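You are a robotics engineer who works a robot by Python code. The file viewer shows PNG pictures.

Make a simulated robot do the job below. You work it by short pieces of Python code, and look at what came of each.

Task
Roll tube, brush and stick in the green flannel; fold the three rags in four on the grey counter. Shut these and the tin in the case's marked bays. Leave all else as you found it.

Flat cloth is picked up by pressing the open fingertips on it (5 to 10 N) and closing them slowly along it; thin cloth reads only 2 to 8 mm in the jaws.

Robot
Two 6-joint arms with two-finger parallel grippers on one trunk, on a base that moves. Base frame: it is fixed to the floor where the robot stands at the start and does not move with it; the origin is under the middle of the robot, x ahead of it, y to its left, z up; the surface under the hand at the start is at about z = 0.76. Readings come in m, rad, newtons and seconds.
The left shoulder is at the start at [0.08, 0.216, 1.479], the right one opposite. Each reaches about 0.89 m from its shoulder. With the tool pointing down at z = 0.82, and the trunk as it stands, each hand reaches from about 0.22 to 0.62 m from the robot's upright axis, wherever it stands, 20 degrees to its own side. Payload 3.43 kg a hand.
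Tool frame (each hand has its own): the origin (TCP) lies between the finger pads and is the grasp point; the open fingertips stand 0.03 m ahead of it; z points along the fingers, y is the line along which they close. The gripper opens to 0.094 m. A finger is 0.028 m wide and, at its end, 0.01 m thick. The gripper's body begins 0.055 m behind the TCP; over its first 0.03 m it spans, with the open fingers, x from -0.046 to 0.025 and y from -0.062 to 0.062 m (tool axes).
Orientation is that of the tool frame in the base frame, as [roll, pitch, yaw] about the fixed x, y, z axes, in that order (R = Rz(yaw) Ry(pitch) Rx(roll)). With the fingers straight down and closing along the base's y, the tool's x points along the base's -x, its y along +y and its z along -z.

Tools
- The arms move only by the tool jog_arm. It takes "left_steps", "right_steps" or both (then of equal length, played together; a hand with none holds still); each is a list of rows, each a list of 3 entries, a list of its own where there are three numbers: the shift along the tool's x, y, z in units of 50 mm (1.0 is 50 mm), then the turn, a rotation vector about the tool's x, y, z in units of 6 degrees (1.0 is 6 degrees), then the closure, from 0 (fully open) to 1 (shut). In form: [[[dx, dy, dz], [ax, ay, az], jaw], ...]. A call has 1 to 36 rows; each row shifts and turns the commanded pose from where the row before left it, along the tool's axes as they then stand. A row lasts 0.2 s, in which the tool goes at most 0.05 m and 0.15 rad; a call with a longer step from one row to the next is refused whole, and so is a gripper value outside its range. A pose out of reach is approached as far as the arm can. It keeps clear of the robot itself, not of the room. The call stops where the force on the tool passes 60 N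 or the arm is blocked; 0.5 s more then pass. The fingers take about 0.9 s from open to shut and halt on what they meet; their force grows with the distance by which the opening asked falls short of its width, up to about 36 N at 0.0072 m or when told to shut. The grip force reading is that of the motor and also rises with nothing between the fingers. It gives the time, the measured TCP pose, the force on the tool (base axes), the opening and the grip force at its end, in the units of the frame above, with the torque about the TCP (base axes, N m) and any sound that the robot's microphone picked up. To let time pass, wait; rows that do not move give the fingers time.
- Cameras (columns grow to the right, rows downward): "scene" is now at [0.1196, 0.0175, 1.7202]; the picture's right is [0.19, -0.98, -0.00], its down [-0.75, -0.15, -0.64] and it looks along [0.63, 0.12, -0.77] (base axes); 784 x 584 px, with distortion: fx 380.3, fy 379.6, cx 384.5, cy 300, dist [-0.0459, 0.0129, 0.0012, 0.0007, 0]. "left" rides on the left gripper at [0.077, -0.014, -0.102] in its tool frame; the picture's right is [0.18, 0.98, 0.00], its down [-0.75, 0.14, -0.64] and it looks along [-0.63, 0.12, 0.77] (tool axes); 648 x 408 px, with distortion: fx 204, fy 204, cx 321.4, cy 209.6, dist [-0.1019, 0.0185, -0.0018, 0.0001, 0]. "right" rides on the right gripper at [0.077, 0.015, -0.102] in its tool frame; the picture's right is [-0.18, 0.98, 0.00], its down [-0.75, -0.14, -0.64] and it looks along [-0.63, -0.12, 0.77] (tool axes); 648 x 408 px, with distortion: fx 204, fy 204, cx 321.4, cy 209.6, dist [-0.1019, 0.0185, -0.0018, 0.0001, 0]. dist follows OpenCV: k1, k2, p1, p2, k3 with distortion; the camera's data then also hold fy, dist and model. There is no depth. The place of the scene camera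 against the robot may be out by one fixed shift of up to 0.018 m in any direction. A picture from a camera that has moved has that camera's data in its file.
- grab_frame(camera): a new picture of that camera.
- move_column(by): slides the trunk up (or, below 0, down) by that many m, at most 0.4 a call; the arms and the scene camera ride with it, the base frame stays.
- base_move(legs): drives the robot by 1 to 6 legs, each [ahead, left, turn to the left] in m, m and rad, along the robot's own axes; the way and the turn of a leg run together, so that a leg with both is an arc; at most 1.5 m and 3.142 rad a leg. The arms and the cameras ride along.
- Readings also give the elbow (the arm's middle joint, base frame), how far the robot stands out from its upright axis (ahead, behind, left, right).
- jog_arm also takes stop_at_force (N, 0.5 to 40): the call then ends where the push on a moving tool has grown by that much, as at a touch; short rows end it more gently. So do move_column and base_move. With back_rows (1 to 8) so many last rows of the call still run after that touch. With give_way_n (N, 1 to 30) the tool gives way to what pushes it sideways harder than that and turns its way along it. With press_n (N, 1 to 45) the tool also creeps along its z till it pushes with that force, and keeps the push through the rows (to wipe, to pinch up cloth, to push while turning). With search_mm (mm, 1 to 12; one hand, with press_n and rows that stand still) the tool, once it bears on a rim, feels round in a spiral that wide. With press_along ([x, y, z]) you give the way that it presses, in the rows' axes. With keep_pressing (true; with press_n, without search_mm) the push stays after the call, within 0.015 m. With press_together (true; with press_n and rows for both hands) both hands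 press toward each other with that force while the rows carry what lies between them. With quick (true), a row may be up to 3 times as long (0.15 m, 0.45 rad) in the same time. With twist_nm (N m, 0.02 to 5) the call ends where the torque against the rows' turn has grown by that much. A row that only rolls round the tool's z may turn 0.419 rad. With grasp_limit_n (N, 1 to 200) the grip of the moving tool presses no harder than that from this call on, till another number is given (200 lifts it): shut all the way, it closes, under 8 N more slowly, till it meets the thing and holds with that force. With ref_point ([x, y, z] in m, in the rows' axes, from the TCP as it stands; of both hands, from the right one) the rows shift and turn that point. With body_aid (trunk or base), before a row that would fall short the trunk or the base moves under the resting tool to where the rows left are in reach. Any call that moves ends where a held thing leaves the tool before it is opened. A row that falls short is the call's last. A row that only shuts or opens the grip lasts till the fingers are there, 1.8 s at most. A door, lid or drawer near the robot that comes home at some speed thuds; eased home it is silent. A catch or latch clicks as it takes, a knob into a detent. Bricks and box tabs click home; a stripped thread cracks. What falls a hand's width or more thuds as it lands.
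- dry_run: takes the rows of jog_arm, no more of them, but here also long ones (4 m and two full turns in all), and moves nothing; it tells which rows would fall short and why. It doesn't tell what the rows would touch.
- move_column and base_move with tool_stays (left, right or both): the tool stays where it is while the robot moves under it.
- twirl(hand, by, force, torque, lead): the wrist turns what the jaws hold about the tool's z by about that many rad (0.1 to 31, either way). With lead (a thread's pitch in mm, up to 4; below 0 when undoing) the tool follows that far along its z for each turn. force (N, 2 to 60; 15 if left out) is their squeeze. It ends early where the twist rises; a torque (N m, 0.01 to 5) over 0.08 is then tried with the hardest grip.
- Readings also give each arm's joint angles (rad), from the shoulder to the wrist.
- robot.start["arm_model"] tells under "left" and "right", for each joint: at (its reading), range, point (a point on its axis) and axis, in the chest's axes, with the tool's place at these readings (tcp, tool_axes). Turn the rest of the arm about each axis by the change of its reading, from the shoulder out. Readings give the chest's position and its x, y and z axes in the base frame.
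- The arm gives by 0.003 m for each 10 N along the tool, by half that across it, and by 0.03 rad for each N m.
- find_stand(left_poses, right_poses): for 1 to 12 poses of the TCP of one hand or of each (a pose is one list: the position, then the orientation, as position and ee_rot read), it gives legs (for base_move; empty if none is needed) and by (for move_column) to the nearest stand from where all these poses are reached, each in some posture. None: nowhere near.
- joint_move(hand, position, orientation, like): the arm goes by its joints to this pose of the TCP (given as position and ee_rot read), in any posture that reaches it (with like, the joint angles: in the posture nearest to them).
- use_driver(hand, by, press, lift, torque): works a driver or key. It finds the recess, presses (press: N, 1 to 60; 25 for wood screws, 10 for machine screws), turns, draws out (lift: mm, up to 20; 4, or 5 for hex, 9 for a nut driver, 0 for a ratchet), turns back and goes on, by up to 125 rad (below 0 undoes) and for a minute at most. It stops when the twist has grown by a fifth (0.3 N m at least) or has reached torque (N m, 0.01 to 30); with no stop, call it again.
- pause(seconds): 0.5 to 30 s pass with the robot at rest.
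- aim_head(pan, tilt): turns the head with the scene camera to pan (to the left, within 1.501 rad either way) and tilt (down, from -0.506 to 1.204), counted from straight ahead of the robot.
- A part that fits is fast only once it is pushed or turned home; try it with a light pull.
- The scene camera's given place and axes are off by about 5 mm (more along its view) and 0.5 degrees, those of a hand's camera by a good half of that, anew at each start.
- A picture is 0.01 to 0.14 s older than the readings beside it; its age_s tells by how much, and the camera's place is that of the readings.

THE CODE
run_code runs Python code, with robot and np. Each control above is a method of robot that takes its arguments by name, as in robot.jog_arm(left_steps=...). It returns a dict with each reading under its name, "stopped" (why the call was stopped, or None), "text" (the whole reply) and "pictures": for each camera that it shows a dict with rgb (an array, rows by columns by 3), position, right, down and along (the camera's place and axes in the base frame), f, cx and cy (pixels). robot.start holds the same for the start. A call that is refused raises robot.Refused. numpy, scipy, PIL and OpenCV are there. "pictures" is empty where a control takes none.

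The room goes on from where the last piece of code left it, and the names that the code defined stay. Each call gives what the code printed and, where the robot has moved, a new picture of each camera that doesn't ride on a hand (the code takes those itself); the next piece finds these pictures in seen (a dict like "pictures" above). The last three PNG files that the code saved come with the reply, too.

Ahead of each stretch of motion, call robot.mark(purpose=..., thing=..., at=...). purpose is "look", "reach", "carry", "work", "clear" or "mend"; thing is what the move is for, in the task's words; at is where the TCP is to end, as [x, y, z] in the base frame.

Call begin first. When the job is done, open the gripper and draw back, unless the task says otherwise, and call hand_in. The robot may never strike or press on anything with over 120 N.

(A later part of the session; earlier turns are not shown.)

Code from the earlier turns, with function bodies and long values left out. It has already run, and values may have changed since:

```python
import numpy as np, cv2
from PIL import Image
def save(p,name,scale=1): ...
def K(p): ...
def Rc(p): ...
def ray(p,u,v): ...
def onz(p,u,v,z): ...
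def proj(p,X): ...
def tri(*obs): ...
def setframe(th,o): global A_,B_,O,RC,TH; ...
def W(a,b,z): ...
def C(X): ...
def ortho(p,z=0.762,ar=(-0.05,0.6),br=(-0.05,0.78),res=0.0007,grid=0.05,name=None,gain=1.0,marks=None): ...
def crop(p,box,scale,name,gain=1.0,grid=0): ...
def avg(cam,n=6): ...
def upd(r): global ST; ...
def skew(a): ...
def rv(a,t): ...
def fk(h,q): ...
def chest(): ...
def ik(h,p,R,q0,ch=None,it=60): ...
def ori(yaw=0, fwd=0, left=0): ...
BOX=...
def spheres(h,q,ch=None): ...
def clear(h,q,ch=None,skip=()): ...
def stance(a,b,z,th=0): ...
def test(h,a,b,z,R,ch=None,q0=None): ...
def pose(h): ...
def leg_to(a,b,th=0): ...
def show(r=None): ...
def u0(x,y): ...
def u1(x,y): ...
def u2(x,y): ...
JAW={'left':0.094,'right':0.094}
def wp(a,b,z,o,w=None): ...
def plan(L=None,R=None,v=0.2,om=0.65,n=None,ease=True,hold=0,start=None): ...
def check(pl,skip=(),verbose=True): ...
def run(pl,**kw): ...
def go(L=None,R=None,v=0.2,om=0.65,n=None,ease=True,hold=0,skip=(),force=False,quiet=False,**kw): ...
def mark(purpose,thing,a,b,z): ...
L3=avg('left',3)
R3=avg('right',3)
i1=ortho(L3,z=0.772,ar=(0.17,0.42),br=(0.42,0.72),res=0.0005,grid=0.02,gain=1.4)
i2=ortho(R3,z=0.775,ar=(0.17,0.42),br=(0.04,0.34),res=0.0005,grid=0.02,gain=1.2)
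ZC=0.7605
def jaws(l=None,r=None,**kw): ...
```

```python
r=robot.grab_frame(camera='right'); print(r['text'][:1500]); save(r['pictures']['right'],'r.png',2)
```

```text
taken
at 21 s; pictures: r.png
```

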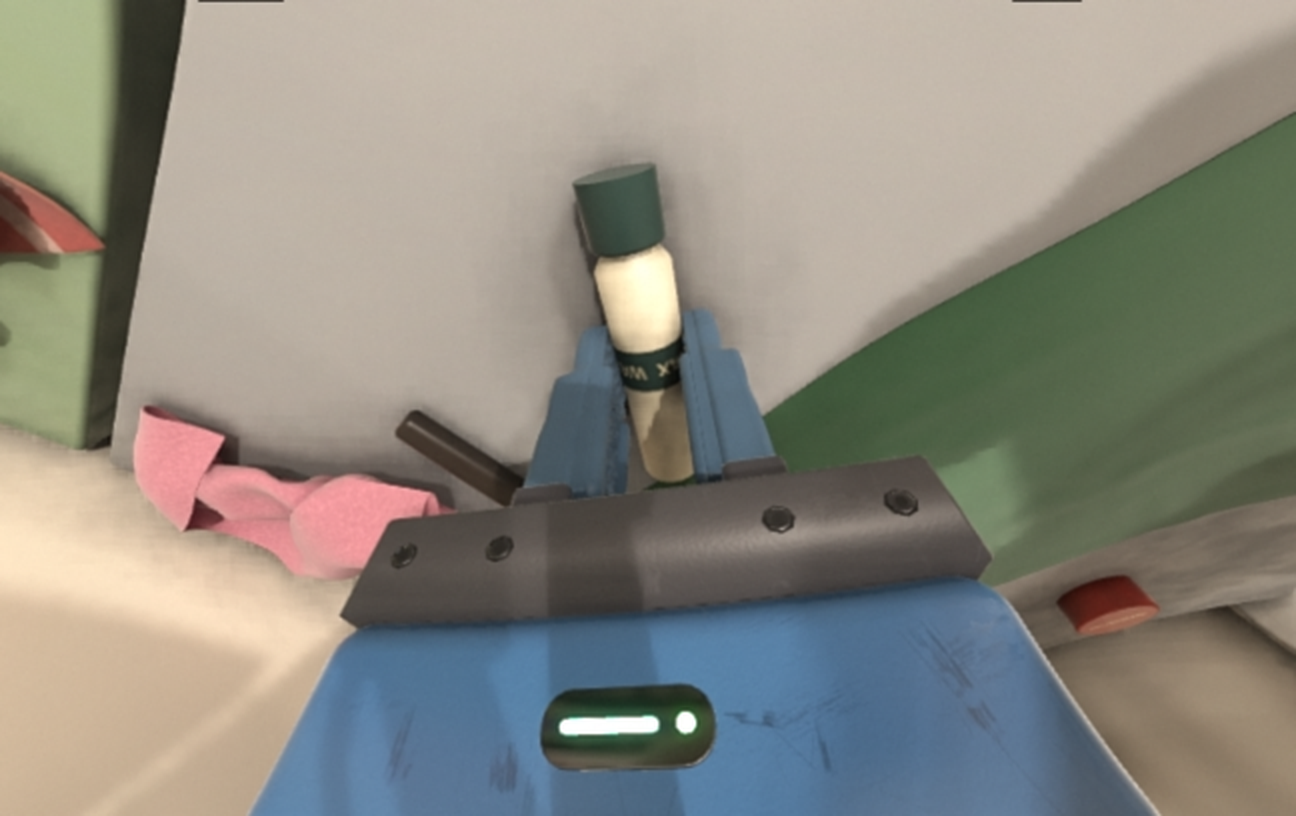

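```python
mark('carry','brush',0.212,0.338,0.795)
go(L=[wp(0.268,0.565,0.815,(-90,0,0)),wp(0.235,0.45,0.825,(-90,0,0)),wp(0.212,0.345,0.812,(-90,0,0)),wp(0.212,0.338,0.7955,(-90,0,0))],
   R=[wp(0.25,0.164,0.815,(62,0,0)),wp(0.22,0.17,0.828,(75,0,0)),wp(0.195,0.18,0.83,(88,0,0)),wp(0.19,0.185,0.83,(90,0,0))],v=0.16)
save(robot.grab_frame(camera='left')['pictures']['left'],'l.png',2)
```

```text
left rows 10 ikerr 0.0000@4 clear (0.03, 'fore-shelf', 5) dq 0.09 qend [-0.4   0.42  1.22 -0.   -1.64 -1.17]
right rows 10 ikerr 0.0001@5 clear (0.025, 'fore-shelf', 7) dq 0.06 qend [-0.19  0.26  1.56  0.   -1.82 -1.38]
arm-arm (0.06, 'body', 'body', 10)
t=23.0 stopped=None
 left C=[0.2115 0.3376 0.7954] w=0.0213 gf=10.3 F=[0.1 1.9 1.1]
 right C=[0.1899 0.1857 0.8299] w=0.0234 gf=10.6 F=[-1.3  0.9 -4.3]
 chest [-0.327  0.317  1.333]
 left joints allow a turn about the tool's z of: [1.745, -4.189]
 right joints allow a turn about the tool's z of: [4.363, -1.571]
at 23 s; pictures: scene, l.png
```

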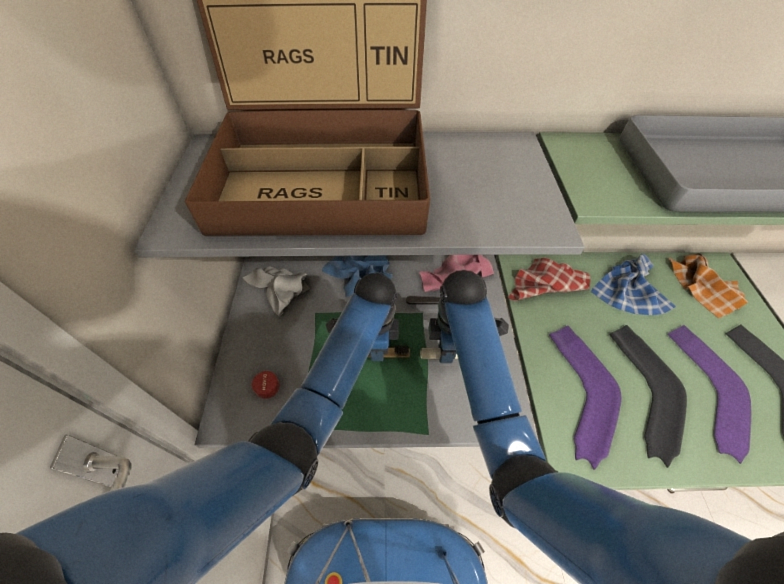

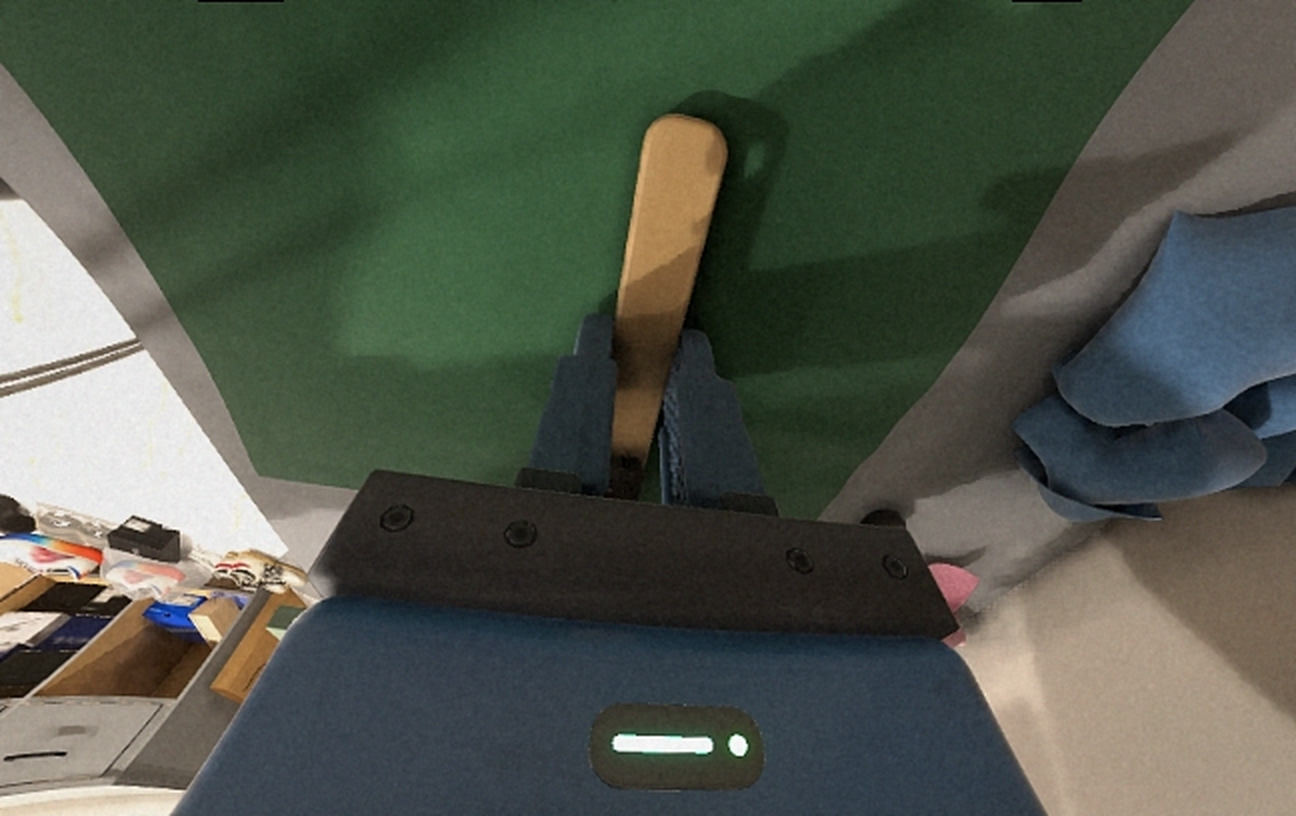

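```python
mark('clear','brush',0.24,0.52,0.83)
jaws(l=0.035)
mark('carry','tube',0.187,0.358,0.803)
go(L=[wp(0.212,0.342,0.82,(-90,0,0)),wp(0.225,0.44,0.83,(-90,0,0)),wp(0.24,0.51,0.83,(-90,0,0)),wp(0.24,0.515,0.83,(-90,0,0))],
   R=[wp(0.189,0.19,0.83,(90,0,0)),wp(0.186,0.28,0.83,(90,0,0)),wp(0.186,0.35,0.822,(90,0,0)),wp(0.1865,0.358,0.806,(90,0,0))],v=0.16)
p=avg('right',2);save(p,'r.png',2);q=avg('left',2);save(q,'l.png',2)
```

```text
left rows 8 ikerr 0.0000@4 clear (0.025, 'fore-shelf', 4) dq 0.08 qend [-0.04  0.38  1.38 -0.   -1.76 -1.54]
right rows 8 ikerr 0.0000@6 clear (0.026, 'fore-shelf', 0) dq 0.08 qend [-0.53  0.43  1.23 -0.   -1.66 -1.04]
arm-arm (0.059, 'body', 'body', 2)
t=25.8 stopped=None
 left C=[0.2395 0.5147 0.83  ] w=0.0353 gf=0.1 F=[ 0.3 -0.5  0.2]
 right C=[0.1855 0.3575 0.8052] w=0.0234 gf=10.5 F=[-2.4  0.6 -1.7]
 chest [-0.327  0.316  1.333]
 left joints allow a turn about the tool's z of: [1.396, -4.538]
 right joints allow a turn about the tool's z of: [4.014, -1.92]
at 26 s; pictures: scene, r.png, l.png
```

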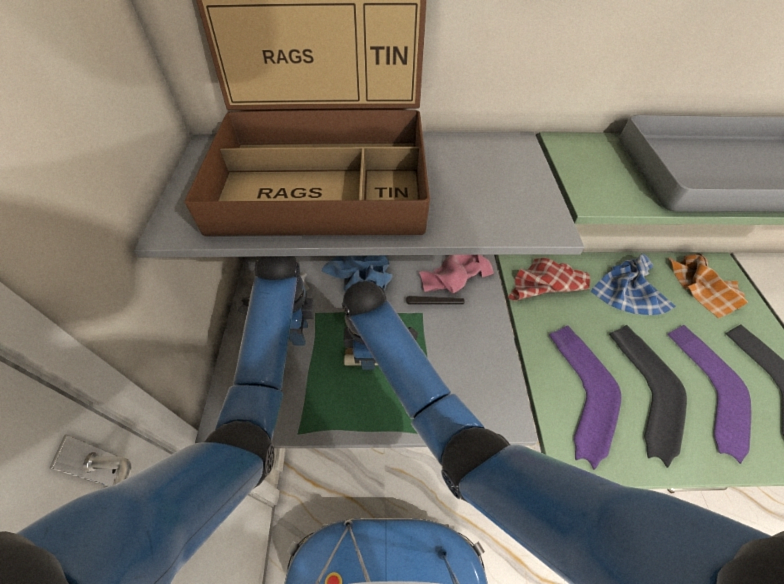

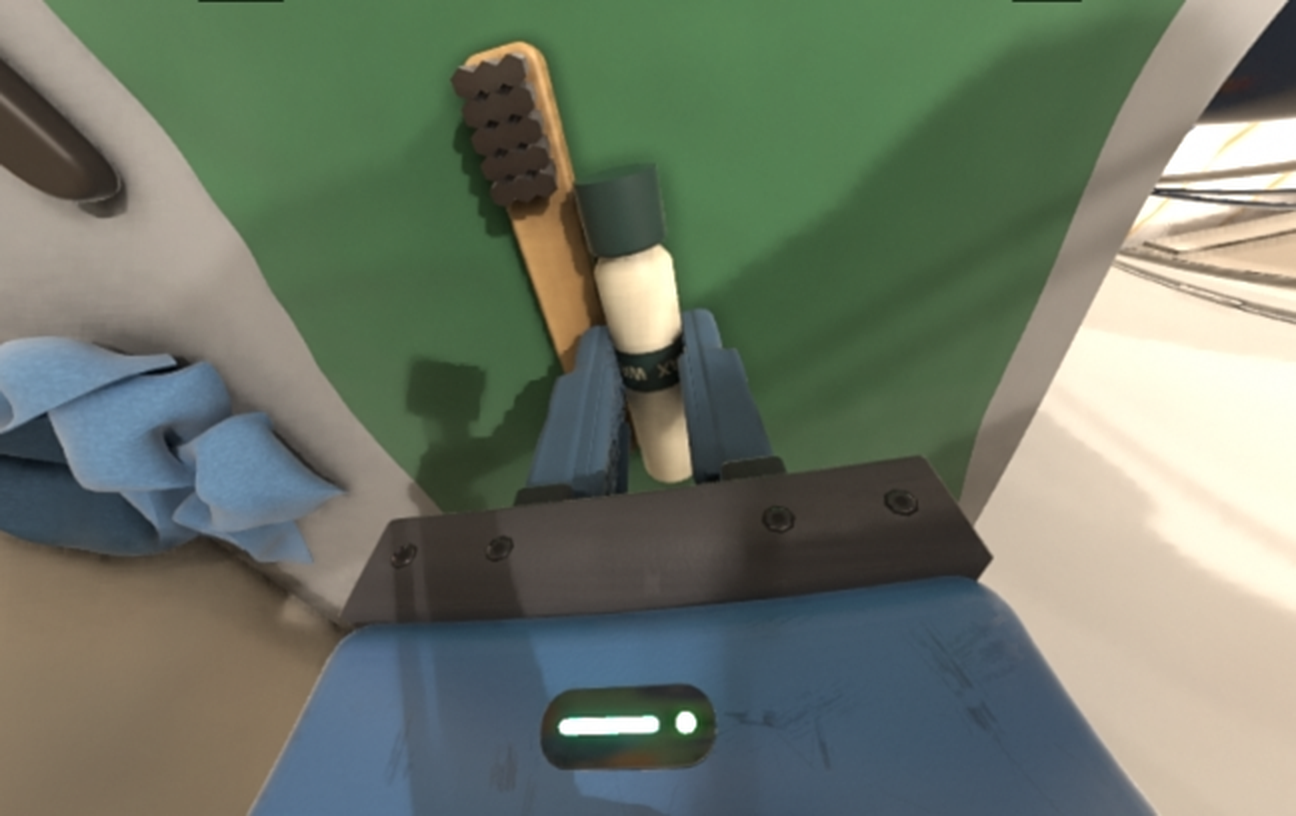

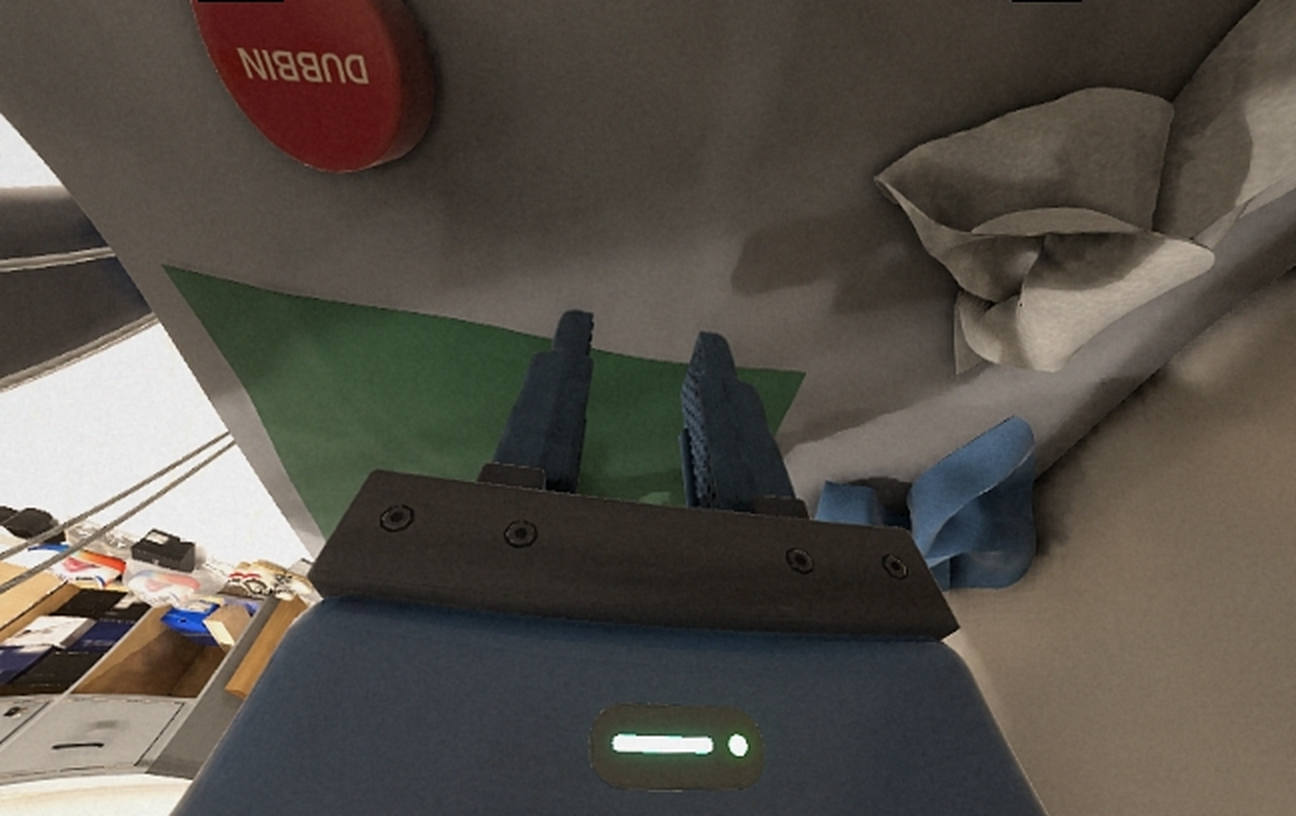

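```python
go(R=[wp(0.1865,0.358,0.801,(90,0,0))],n=2,ease=False,stop_at_force=5,quiet=True); show()
mark('clear','tube',0.187,0.356,0.825)
jaws(r=0.033)
mark('reach','stick',0.352,0.195,0.818)
go(R=[wp(0.187,0.356,0.826,(90,0,0)),wp(0.27,0.27,0.83,(90,7,0),0.036),wp(0.347,0.195,0.818,(90,12,0),0.038)],v=0.18)
p=avg('right',3);save(p,'r.png',2);ortho(p,z=0.769,ar=(0.28,0.45),br=(0.08,0.34),res=0.0003,grid=0.02,gain=1.3,name='o1.png')
q=avg('scene',3);ortho(q,z=0.775,ar=(0.1,0.35),br=(0.2,0.52),res=0.0004,grid=0.02,gain=1.4,name='o2.png')
```

```text
t=26.6 stopped=None
 left C=[0.2394 0.5147 0.8293] w=0.0353 gf=0.0 F=[ 0.  -1.3  1.6]
 right C=[0.1868 0.3577 0.8016] w=0.0234 gf=10.4 F=[-1.4  0.4 -3.1]
 chest [-0.327  0.317  1.333]
 right joints allow a turn about the tool's z of: [4.014, -1.92]
right rows 9 ikerr 0.0000@7 clear (0.026, 'fore-shelf', 3) dq 0.09 qend [-0.17  0.63  0.92 -0.04 -1.35 -1.4 ]
arm-arm (0.061, 'body', 'body', 0)
t=29.4 stopped=None
 left C=[0.2394 0.5146 0.8295] w=0.0353 gf=0.0 F=[ 0.  -1.3  1.7]
 right C=[0.3461 0.1938 0.818 ] w=0.0364 gf=0.1 F=[-0.9  0.1 -3.3]
 chest [-0.327  0.316  1.333]
 right joints allow a turn about the tool's z of: [4.363, -1.571]
at 29 s; pictures: scene, r.png, o1.png, o2.png
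```

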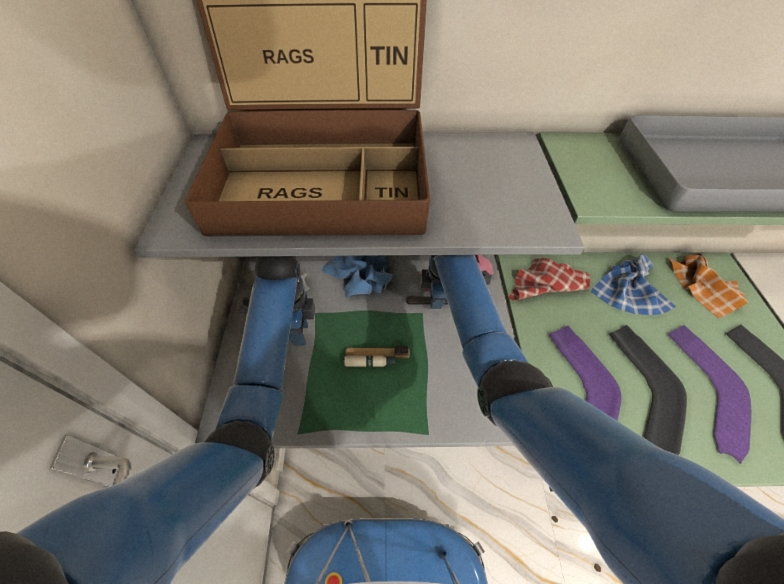

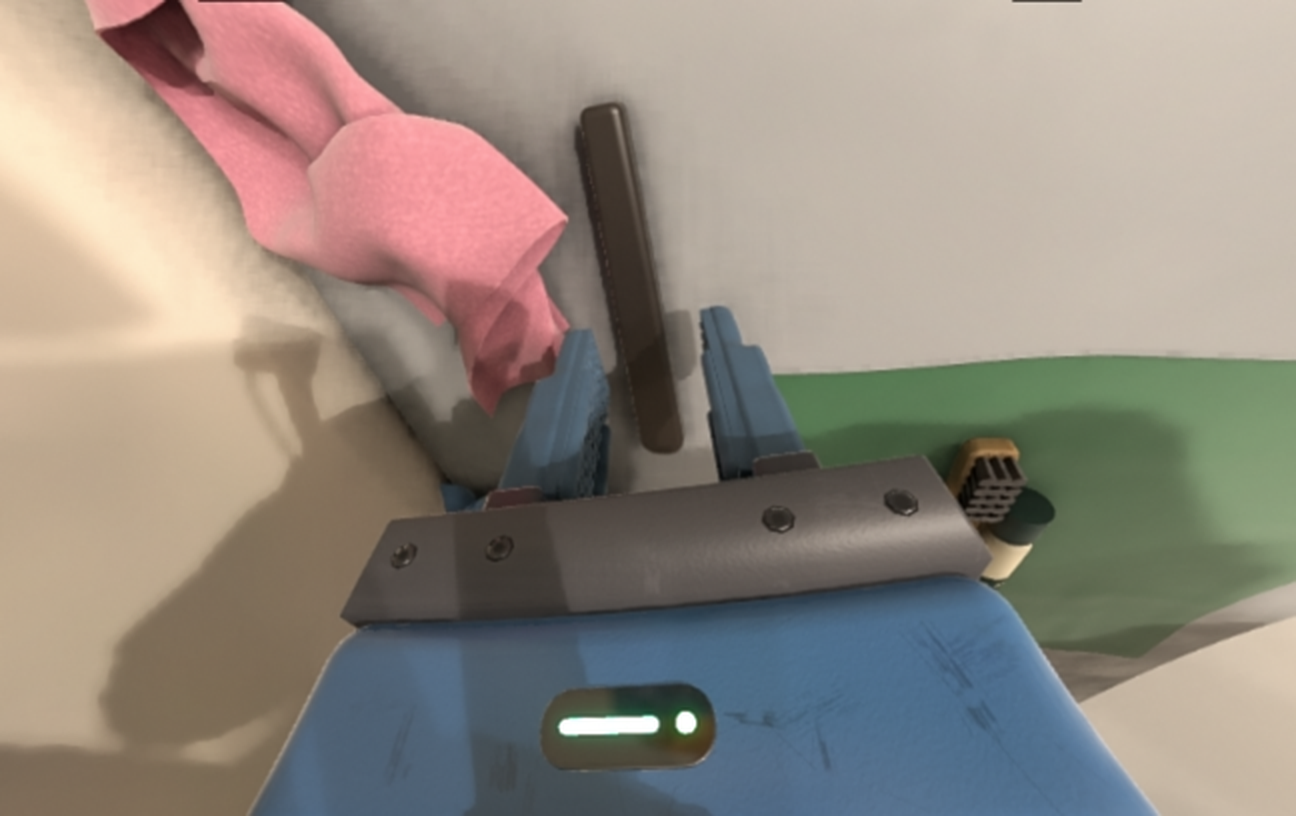

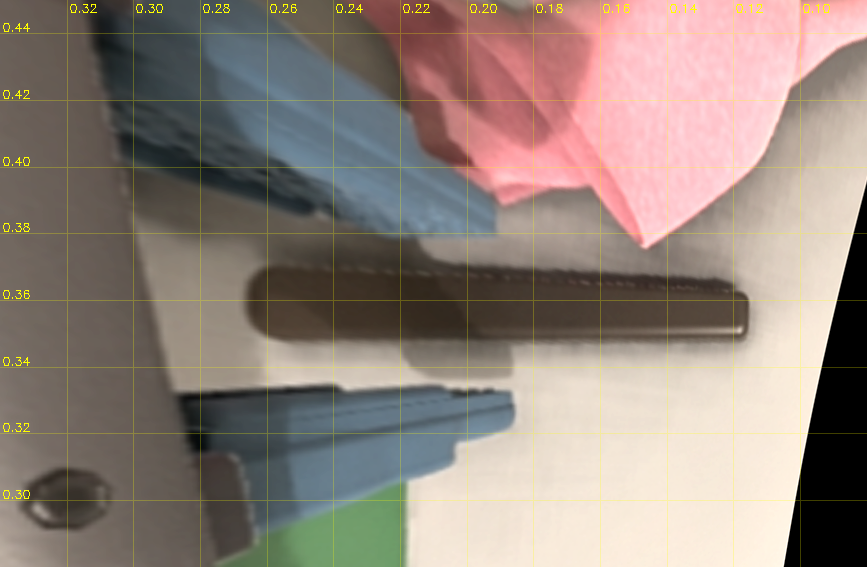

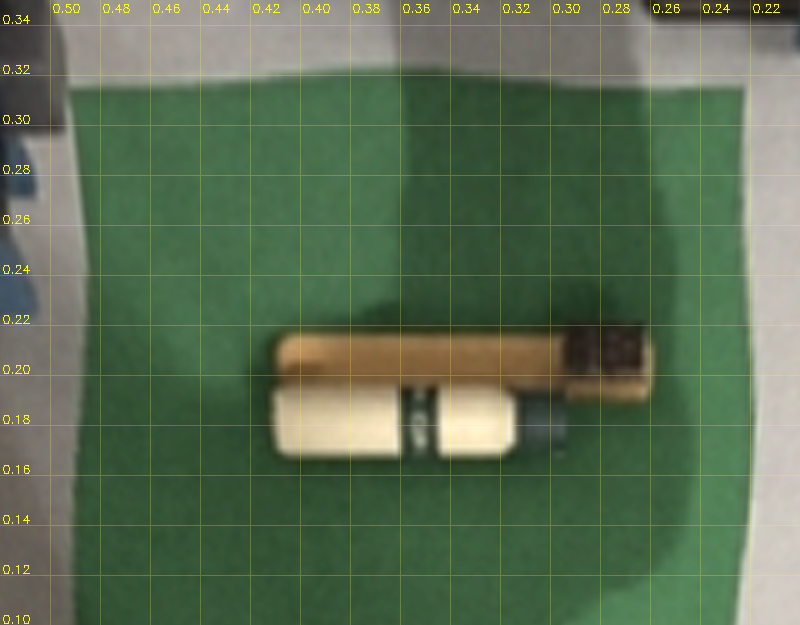

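```python
mark('reach','stick',0.355,0.246,0.795)
go(R=[wp(0.353,0.24,0.808,(90,9,0),0.038),wp(0.355,0.246,0.795,(90,8,0),0.038)],v=0.1)
jaws(r=0.0,grasp_limit_n=20); show()
save(robot.grab_frame(camera='right')['pictures']['right'],'r.png',2)
```

```text
right rows 5 ikerr 0.0001@4 clear (0.002, 'fore-shelf', 5) dq 0.13 qend [-0.25  0.85  0.43 -0.04 -1.15 -1.31]
arm-arm (0.174, 'body', 'body', 5)
right rows 5 ikerr 0.0001@4 clear (0.002, 'fore-shelf', 5) dq 0.13 qend [-0.25  0.85  0.43 -0.04 -1.15 -1.31]
arm-arm (0.174, 'body', 'body', 5)
Traceback (most recent call last):
  File "code18", line 3, in <module>
    go(R=[wp(0.353,0.24,0.808,(90,9,0),0.038),wp(0.355,0.246,0.795,(90,8,0),0.038)],v=0.1)
    ~~^^^^^^^^^^^^^^^^^^^^^^^^^^^^^^^^^^^^^^^^^^^^^^^^^^^^^^^^^^^^^^^^^^^^^^^^^^^^^^^^^^^^
  File "code10", line 71, in go
    check(pl,skip); raise Exception('plan not clear')
                    ^^^^^^^^^^^^^^^^^^^^^^^^^^^^^^^^^
Exception: plan not clear
at 29 s; pictures: none, as the robot has not moved
```

```python
go(R=[wp(0.352,0.24,0.808,(90,11,0),0.036),wp(0.354,0.246,0.7953,(90,10,0),0.034)],v=0.1)
jaws(r=0.0,grasp_limit_n=20); show()
save(robot.grab_frame(camera='right')['pictures']['right'],'r.png',2)
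```

```text
right rows 5 ikerr 0.0000@4 clear (0.016, 'fore-shelf', 5) dq 0.10 qend [-0.25  0.78  0.57 -0.05 -1.18 -1.31]
arm-arm (0.174, 'body', 'body', 5)
t=31.0 stopped=None
 left C=[0.2395 0.5146 0.8294] w=0.0353 gf=0.1 F=[ 0.  -1.3  1.7]
 right C=[0.3547 0.2462 0.7947] w=0.0334 gf=0.0 F=[-3.1 -0.2 -0.4]
 chest [-0.327  0.316  1.333]
 right joints allow a turn about the tool's z of: [4.189, -1.571]
t=32.3 stopped=None
 left C=[0.2395 0.5146 0.8294] w=0.0353 gf=0.0 F=[ 0.1 -1.2  1.6]
 right C=[0.3547 0.2463 0.795 ] w=0.0231 gf=21.6 F=[-2.2 -0.  -2. ]
 chest [-0.327  0.316  1.333]
 right joints allow a turn about the tool's z of: [4.189, -1.571]
at 32 s; pictures: scene, r.png
```

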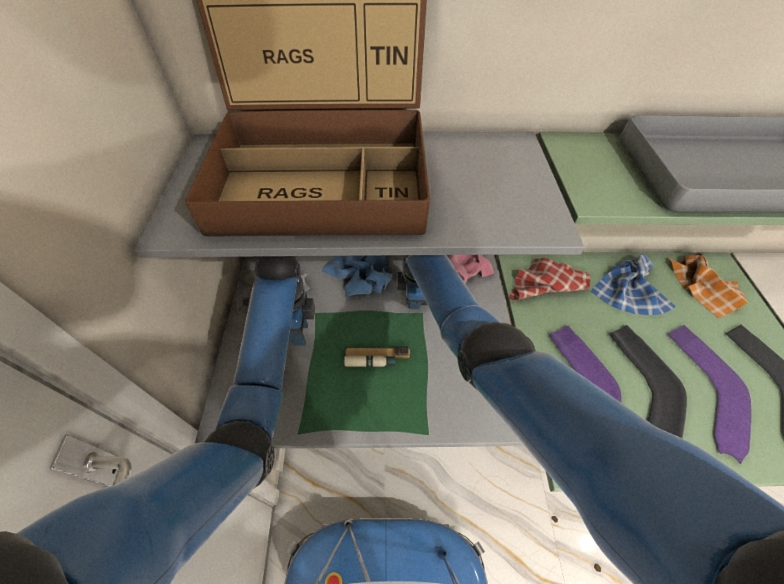

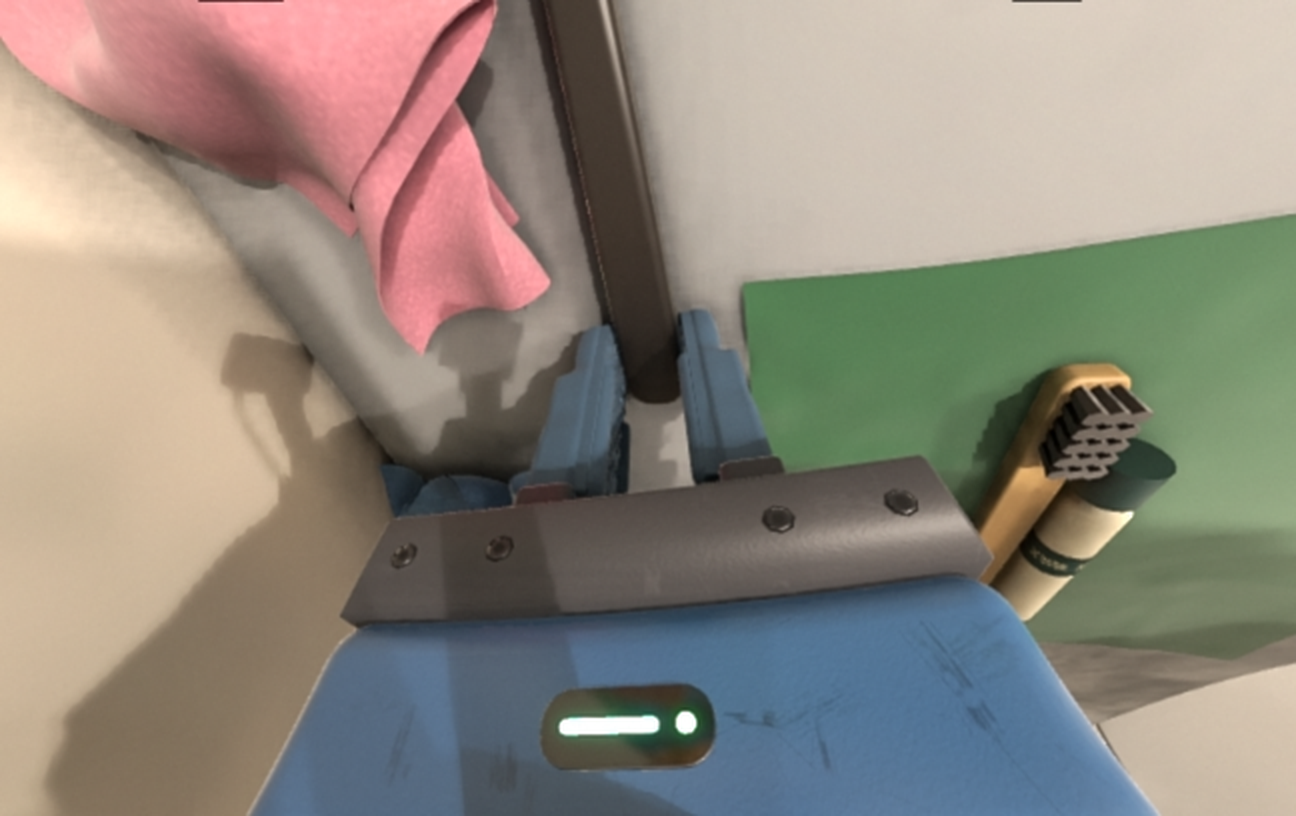

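```python
mark('carry','stick',0.207,0.434,0.808)
go(R=[wp(0.348,0.25,0.815,(90,11,0)),wp(0.275,0.39,0.833,(90,10,0)),wp(0.212,0.434,0.828,(90,9,0)),wp(0.2075,0.434,0.815,(90,9,0))],
   L=[wp(0.24,0.52,0.83,(-90,0,0)),wp(0.25,0.555,0.83,(-90,0,0)),wp(0.255,0.56,0.83,(-90,0,0)),wp(0.255,0.56,0.83,(-90,0,0))],v=0.16)
p=avg('right',3);save(p,'r.png',2);ortho(p,z=0.785,ar=(0.14,0.28),br=(0.24,0.50),res=0.0003,grid=0.02,gain=1.3,name='o1.png')
q=avg('left',2);save(q,'l.png',2)
```

```text
left rows 10 ikerr 0.0001@4 clear (0.025, 'fore-shelf', 1) dq 0.02 qend [ 0.05  0.43  1.31 -0.   -1.74 -1.63]
right rows 10 ikerr 0.0000@0 clear (0.014, 'fore-shelf', 0) dq 0.20 qend [-0.67  0.54  1.07 -0.1  -1.49 -0.9 ]
arm-arm (0.03, 'fore', 'fore', 9)
t=34.7 stopped=None
 left C=[0.2554 0.5599 0.83  ] w=0.0353 gf=0.1 F=[-1.5  1.6  0.3]
 right C=[0.2072 0.4345 0.8151] w=0.0231 gf=21.1 F=[-1.2 -0.4 -2.9]
 chest [-0.327  0.317  1.333]
 left joints allow a turn about the tool's z of: [1.222, -4.538]
 right joints allow a turn about the tool's z of: [3.84, -2.094]
at 35 s; pictures: scene, r.png, o1.png, l.png
```

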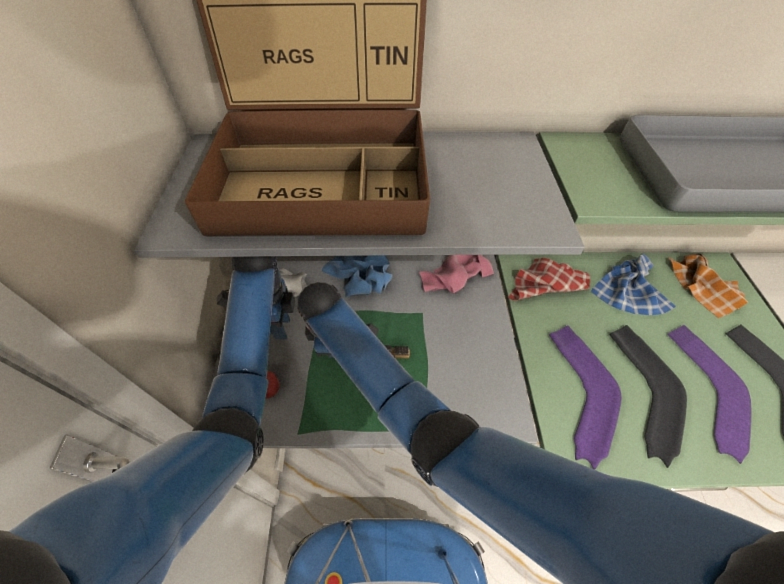

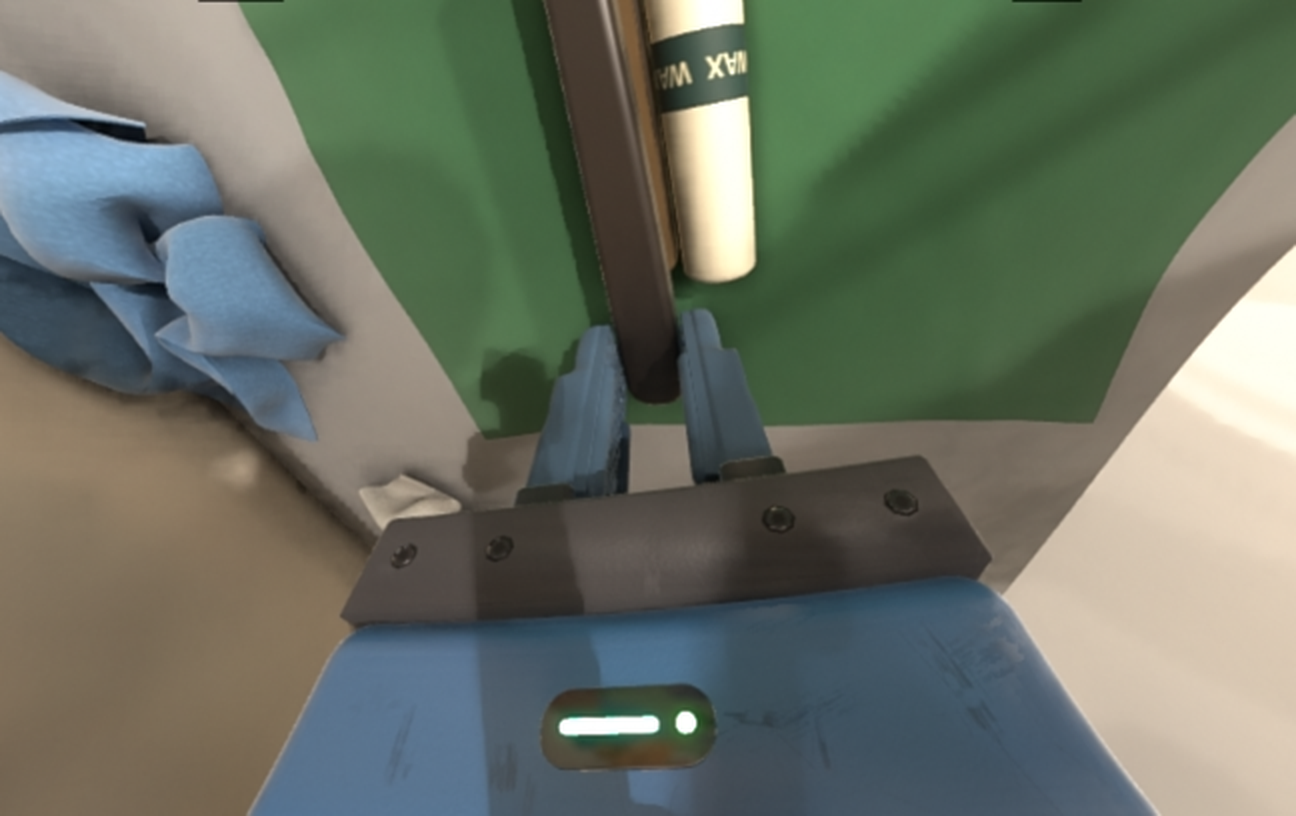

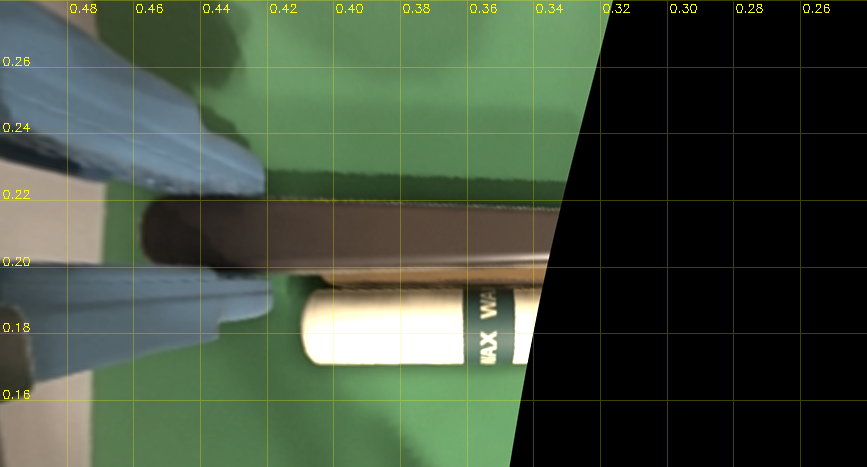

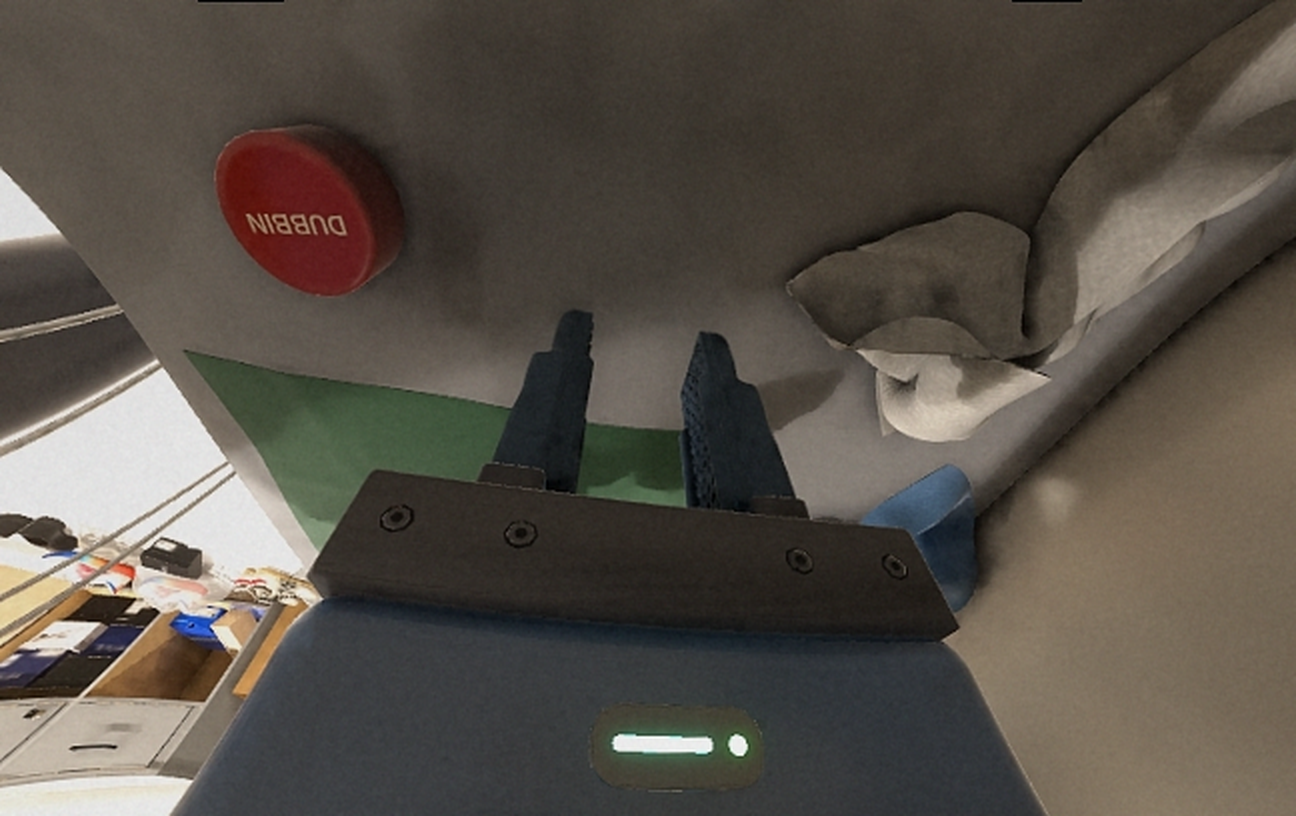

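```python
go(R=[wp(0.2065,0.434,0.8068,(90,9,0))],n=2,ease=False,stop_at_force=5,quiet=True); show()
mark('clear','stick',0.207,0.43,0.83)
jaws(r=0.031)
mark('reach','green flannel',0.303,0.283,0.80)
go(R=[wp(0.206,0.432,0.828,(90,8,0)),wp(0.265,0.34,0.828,(90,4,0),0.028),wp(0.30,0.285,0.812,(90,1,0),0.028),wp(0.302,0.283,0.80,(90,0,0),0.028)],
   L=[wp(0.256,0.558,0.83,(-90,0,0)),wp(0.28,0.49,0.826,(-90,0,0),0.028),wp(0.30,0.436,0.812,(-90,0,0),0.028),wp(0.302,0.433,0.80,(-90,0,0),0.028)],v=0.16)
def both(name='h.png',s=1.5,n=2,gl=1.3):
    global PL,PR
    PL=avg('left',n);PR=avg('right',n)
    a=np.clip(PL['rgb']*gl,0,255).astype(np.uint8)
    im=Image.fromarray(np.vstack([a[:300],PR['rgb'][:300]])); im.resize((int(im.width*s),int(im.height*s)),Image.BICUBIC).save(name)
both(s=2)
i1=ortho(PL,z=0.7625,ar=(0.15,0.36),br=(0.36,0.54),res=0.0004,grid=0.02,gain=1.6);i2=ortho(PR,z=0.7625,ar=(0.15,0.36),br=(0.18,0.36),res=0.0004,grid=0.02,gain=1.2)
Image.fromarray(np.hstack([i1,i2])).save('o1.png')
```

```text
t=35.6 stopped=None
 left C=[0.2553 0.5599 0.8301] w=0.0353 gf=0.0 F=[-1.5  1.5  0.3]
 right C=[0.2071 0.4335 0.8069] w=0.0231 gf=21.6 F=[-1.4  0.1 -3. ]
 chest [-0.327  0.316  1.333]
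 right joints allow a turn about the tool's z of: [3.84, -2.094]
left rows 8 ikerr 0.0000@6 clear (0.025, 'fore-shelf', 0) dq 0.11 qend [-0.18  0.63  0.87 -0.   -1.5  -1.39]
right rows 8 ikerr 0.0000@6 clear (0.021, 'fore-shelf', 7) dq 0.11 qend [-0.32  0.73  0.69  0.   -1.42 -1.25]
arm-arm (0.03, 'fore', 'fore', 1)
t=38.5 stopped=None
 left C=[0.3016 0.4334 0.8004] w=0.0293 gf=0.1 F=[-1.2  1.3  1.8]
 right C=[0.3021 0.2834 0.8007] w=0.0281 gf=0.1 F=[-2.1  1.5 -2.1]
 chest [-0.327  0.317  1.333]
 left joints allow a turn about the tool's z of: [1.571, -4.363]
 right joints allow a turn about the tool's z of: [4.189, -1.745]
at 38 s; pictures: scene, h.png, o1.png
```

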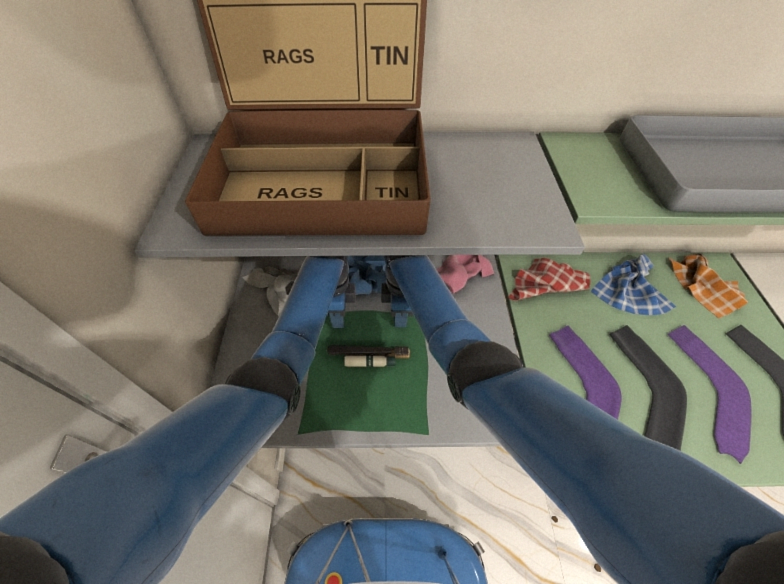

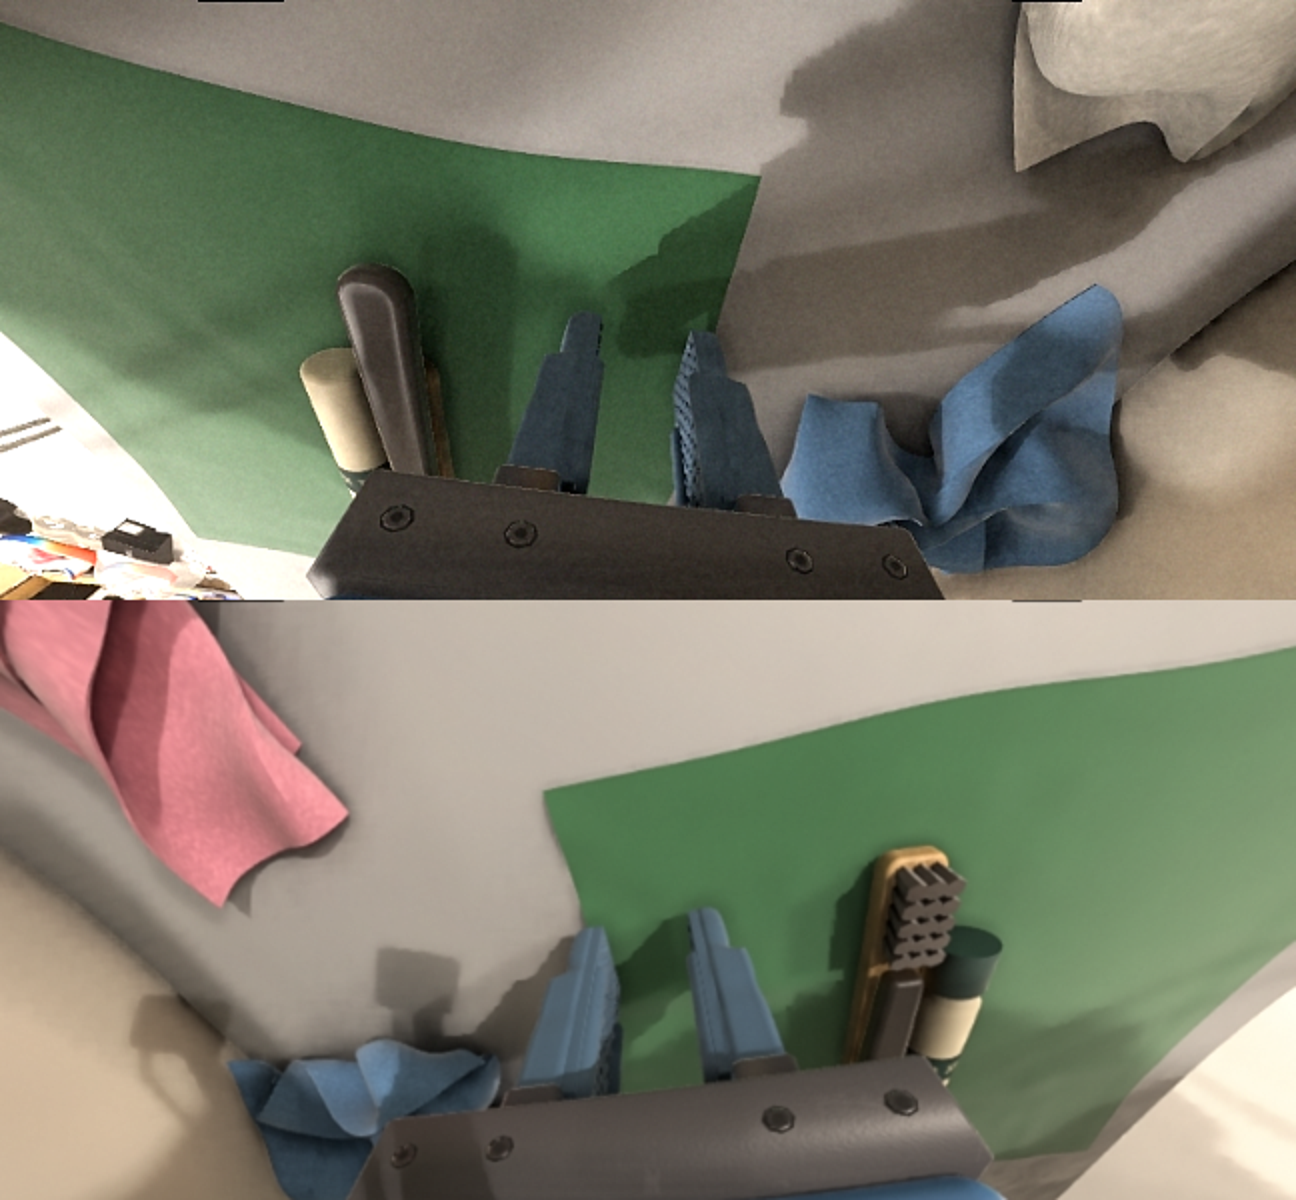

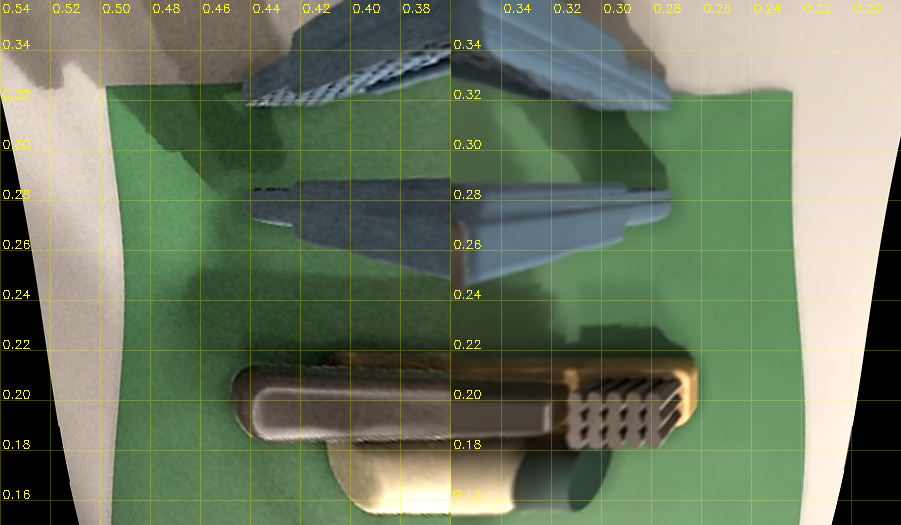

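```python
def pinch(hands,press=7,n=7,shift=None,pre=2):
    d={}
    for h in hands:
        w0=JAW[h]; R=pose(h)[1]
        s=np.zeros(3) if not shift or h not in shift else R.T@(RC@np.array(shift[h]))/0.05/n
        rows=[[[0,0,0],[0,0,0],1-w0/0.094]]*pre
        for i in range(n): rows.append([s.tolist(),[0,0,0],1-w0*(1-(i+1)/n)/0.094])
        rows+=[[[0,0,0],[0,0,0],1.0]]*2
        d[h+'_steps']=rows; JAW[h]=0
    r=upd(robot.jog_arm(**d,press_n=press,grasp_limit_n=200)); show(); return r
mark('work','green flannel',0.301,0.283,0.792)
go(R=[wp(0.301,0.283,0.7935,(90,0,0))],L=[wp(0.303,0.433,0.7935,(-90,0,0))],n=1,ease=False,quiet=True)
pinch(['left','right']); both(s=2)
```

```text
t=48.2 stopped=None
 left C=[0.3026 0.4321 0.7916] w=0.0017 gf=35.2 F=[-1.1  1.1  6.9]
 right C=[0.301  0.2832 0.7913] w=0.0019 gf=17.4 F=[-3.8 -1.1  9. ]
 chest [-0.33   0.316  1.333]
 left joints allow a turn about the tool's z of: [1.571, -4.363]
 right joints allow a turn about the tool's z of: [4.189, -1.745]
at 48 s; pictures: scene, h.png
```

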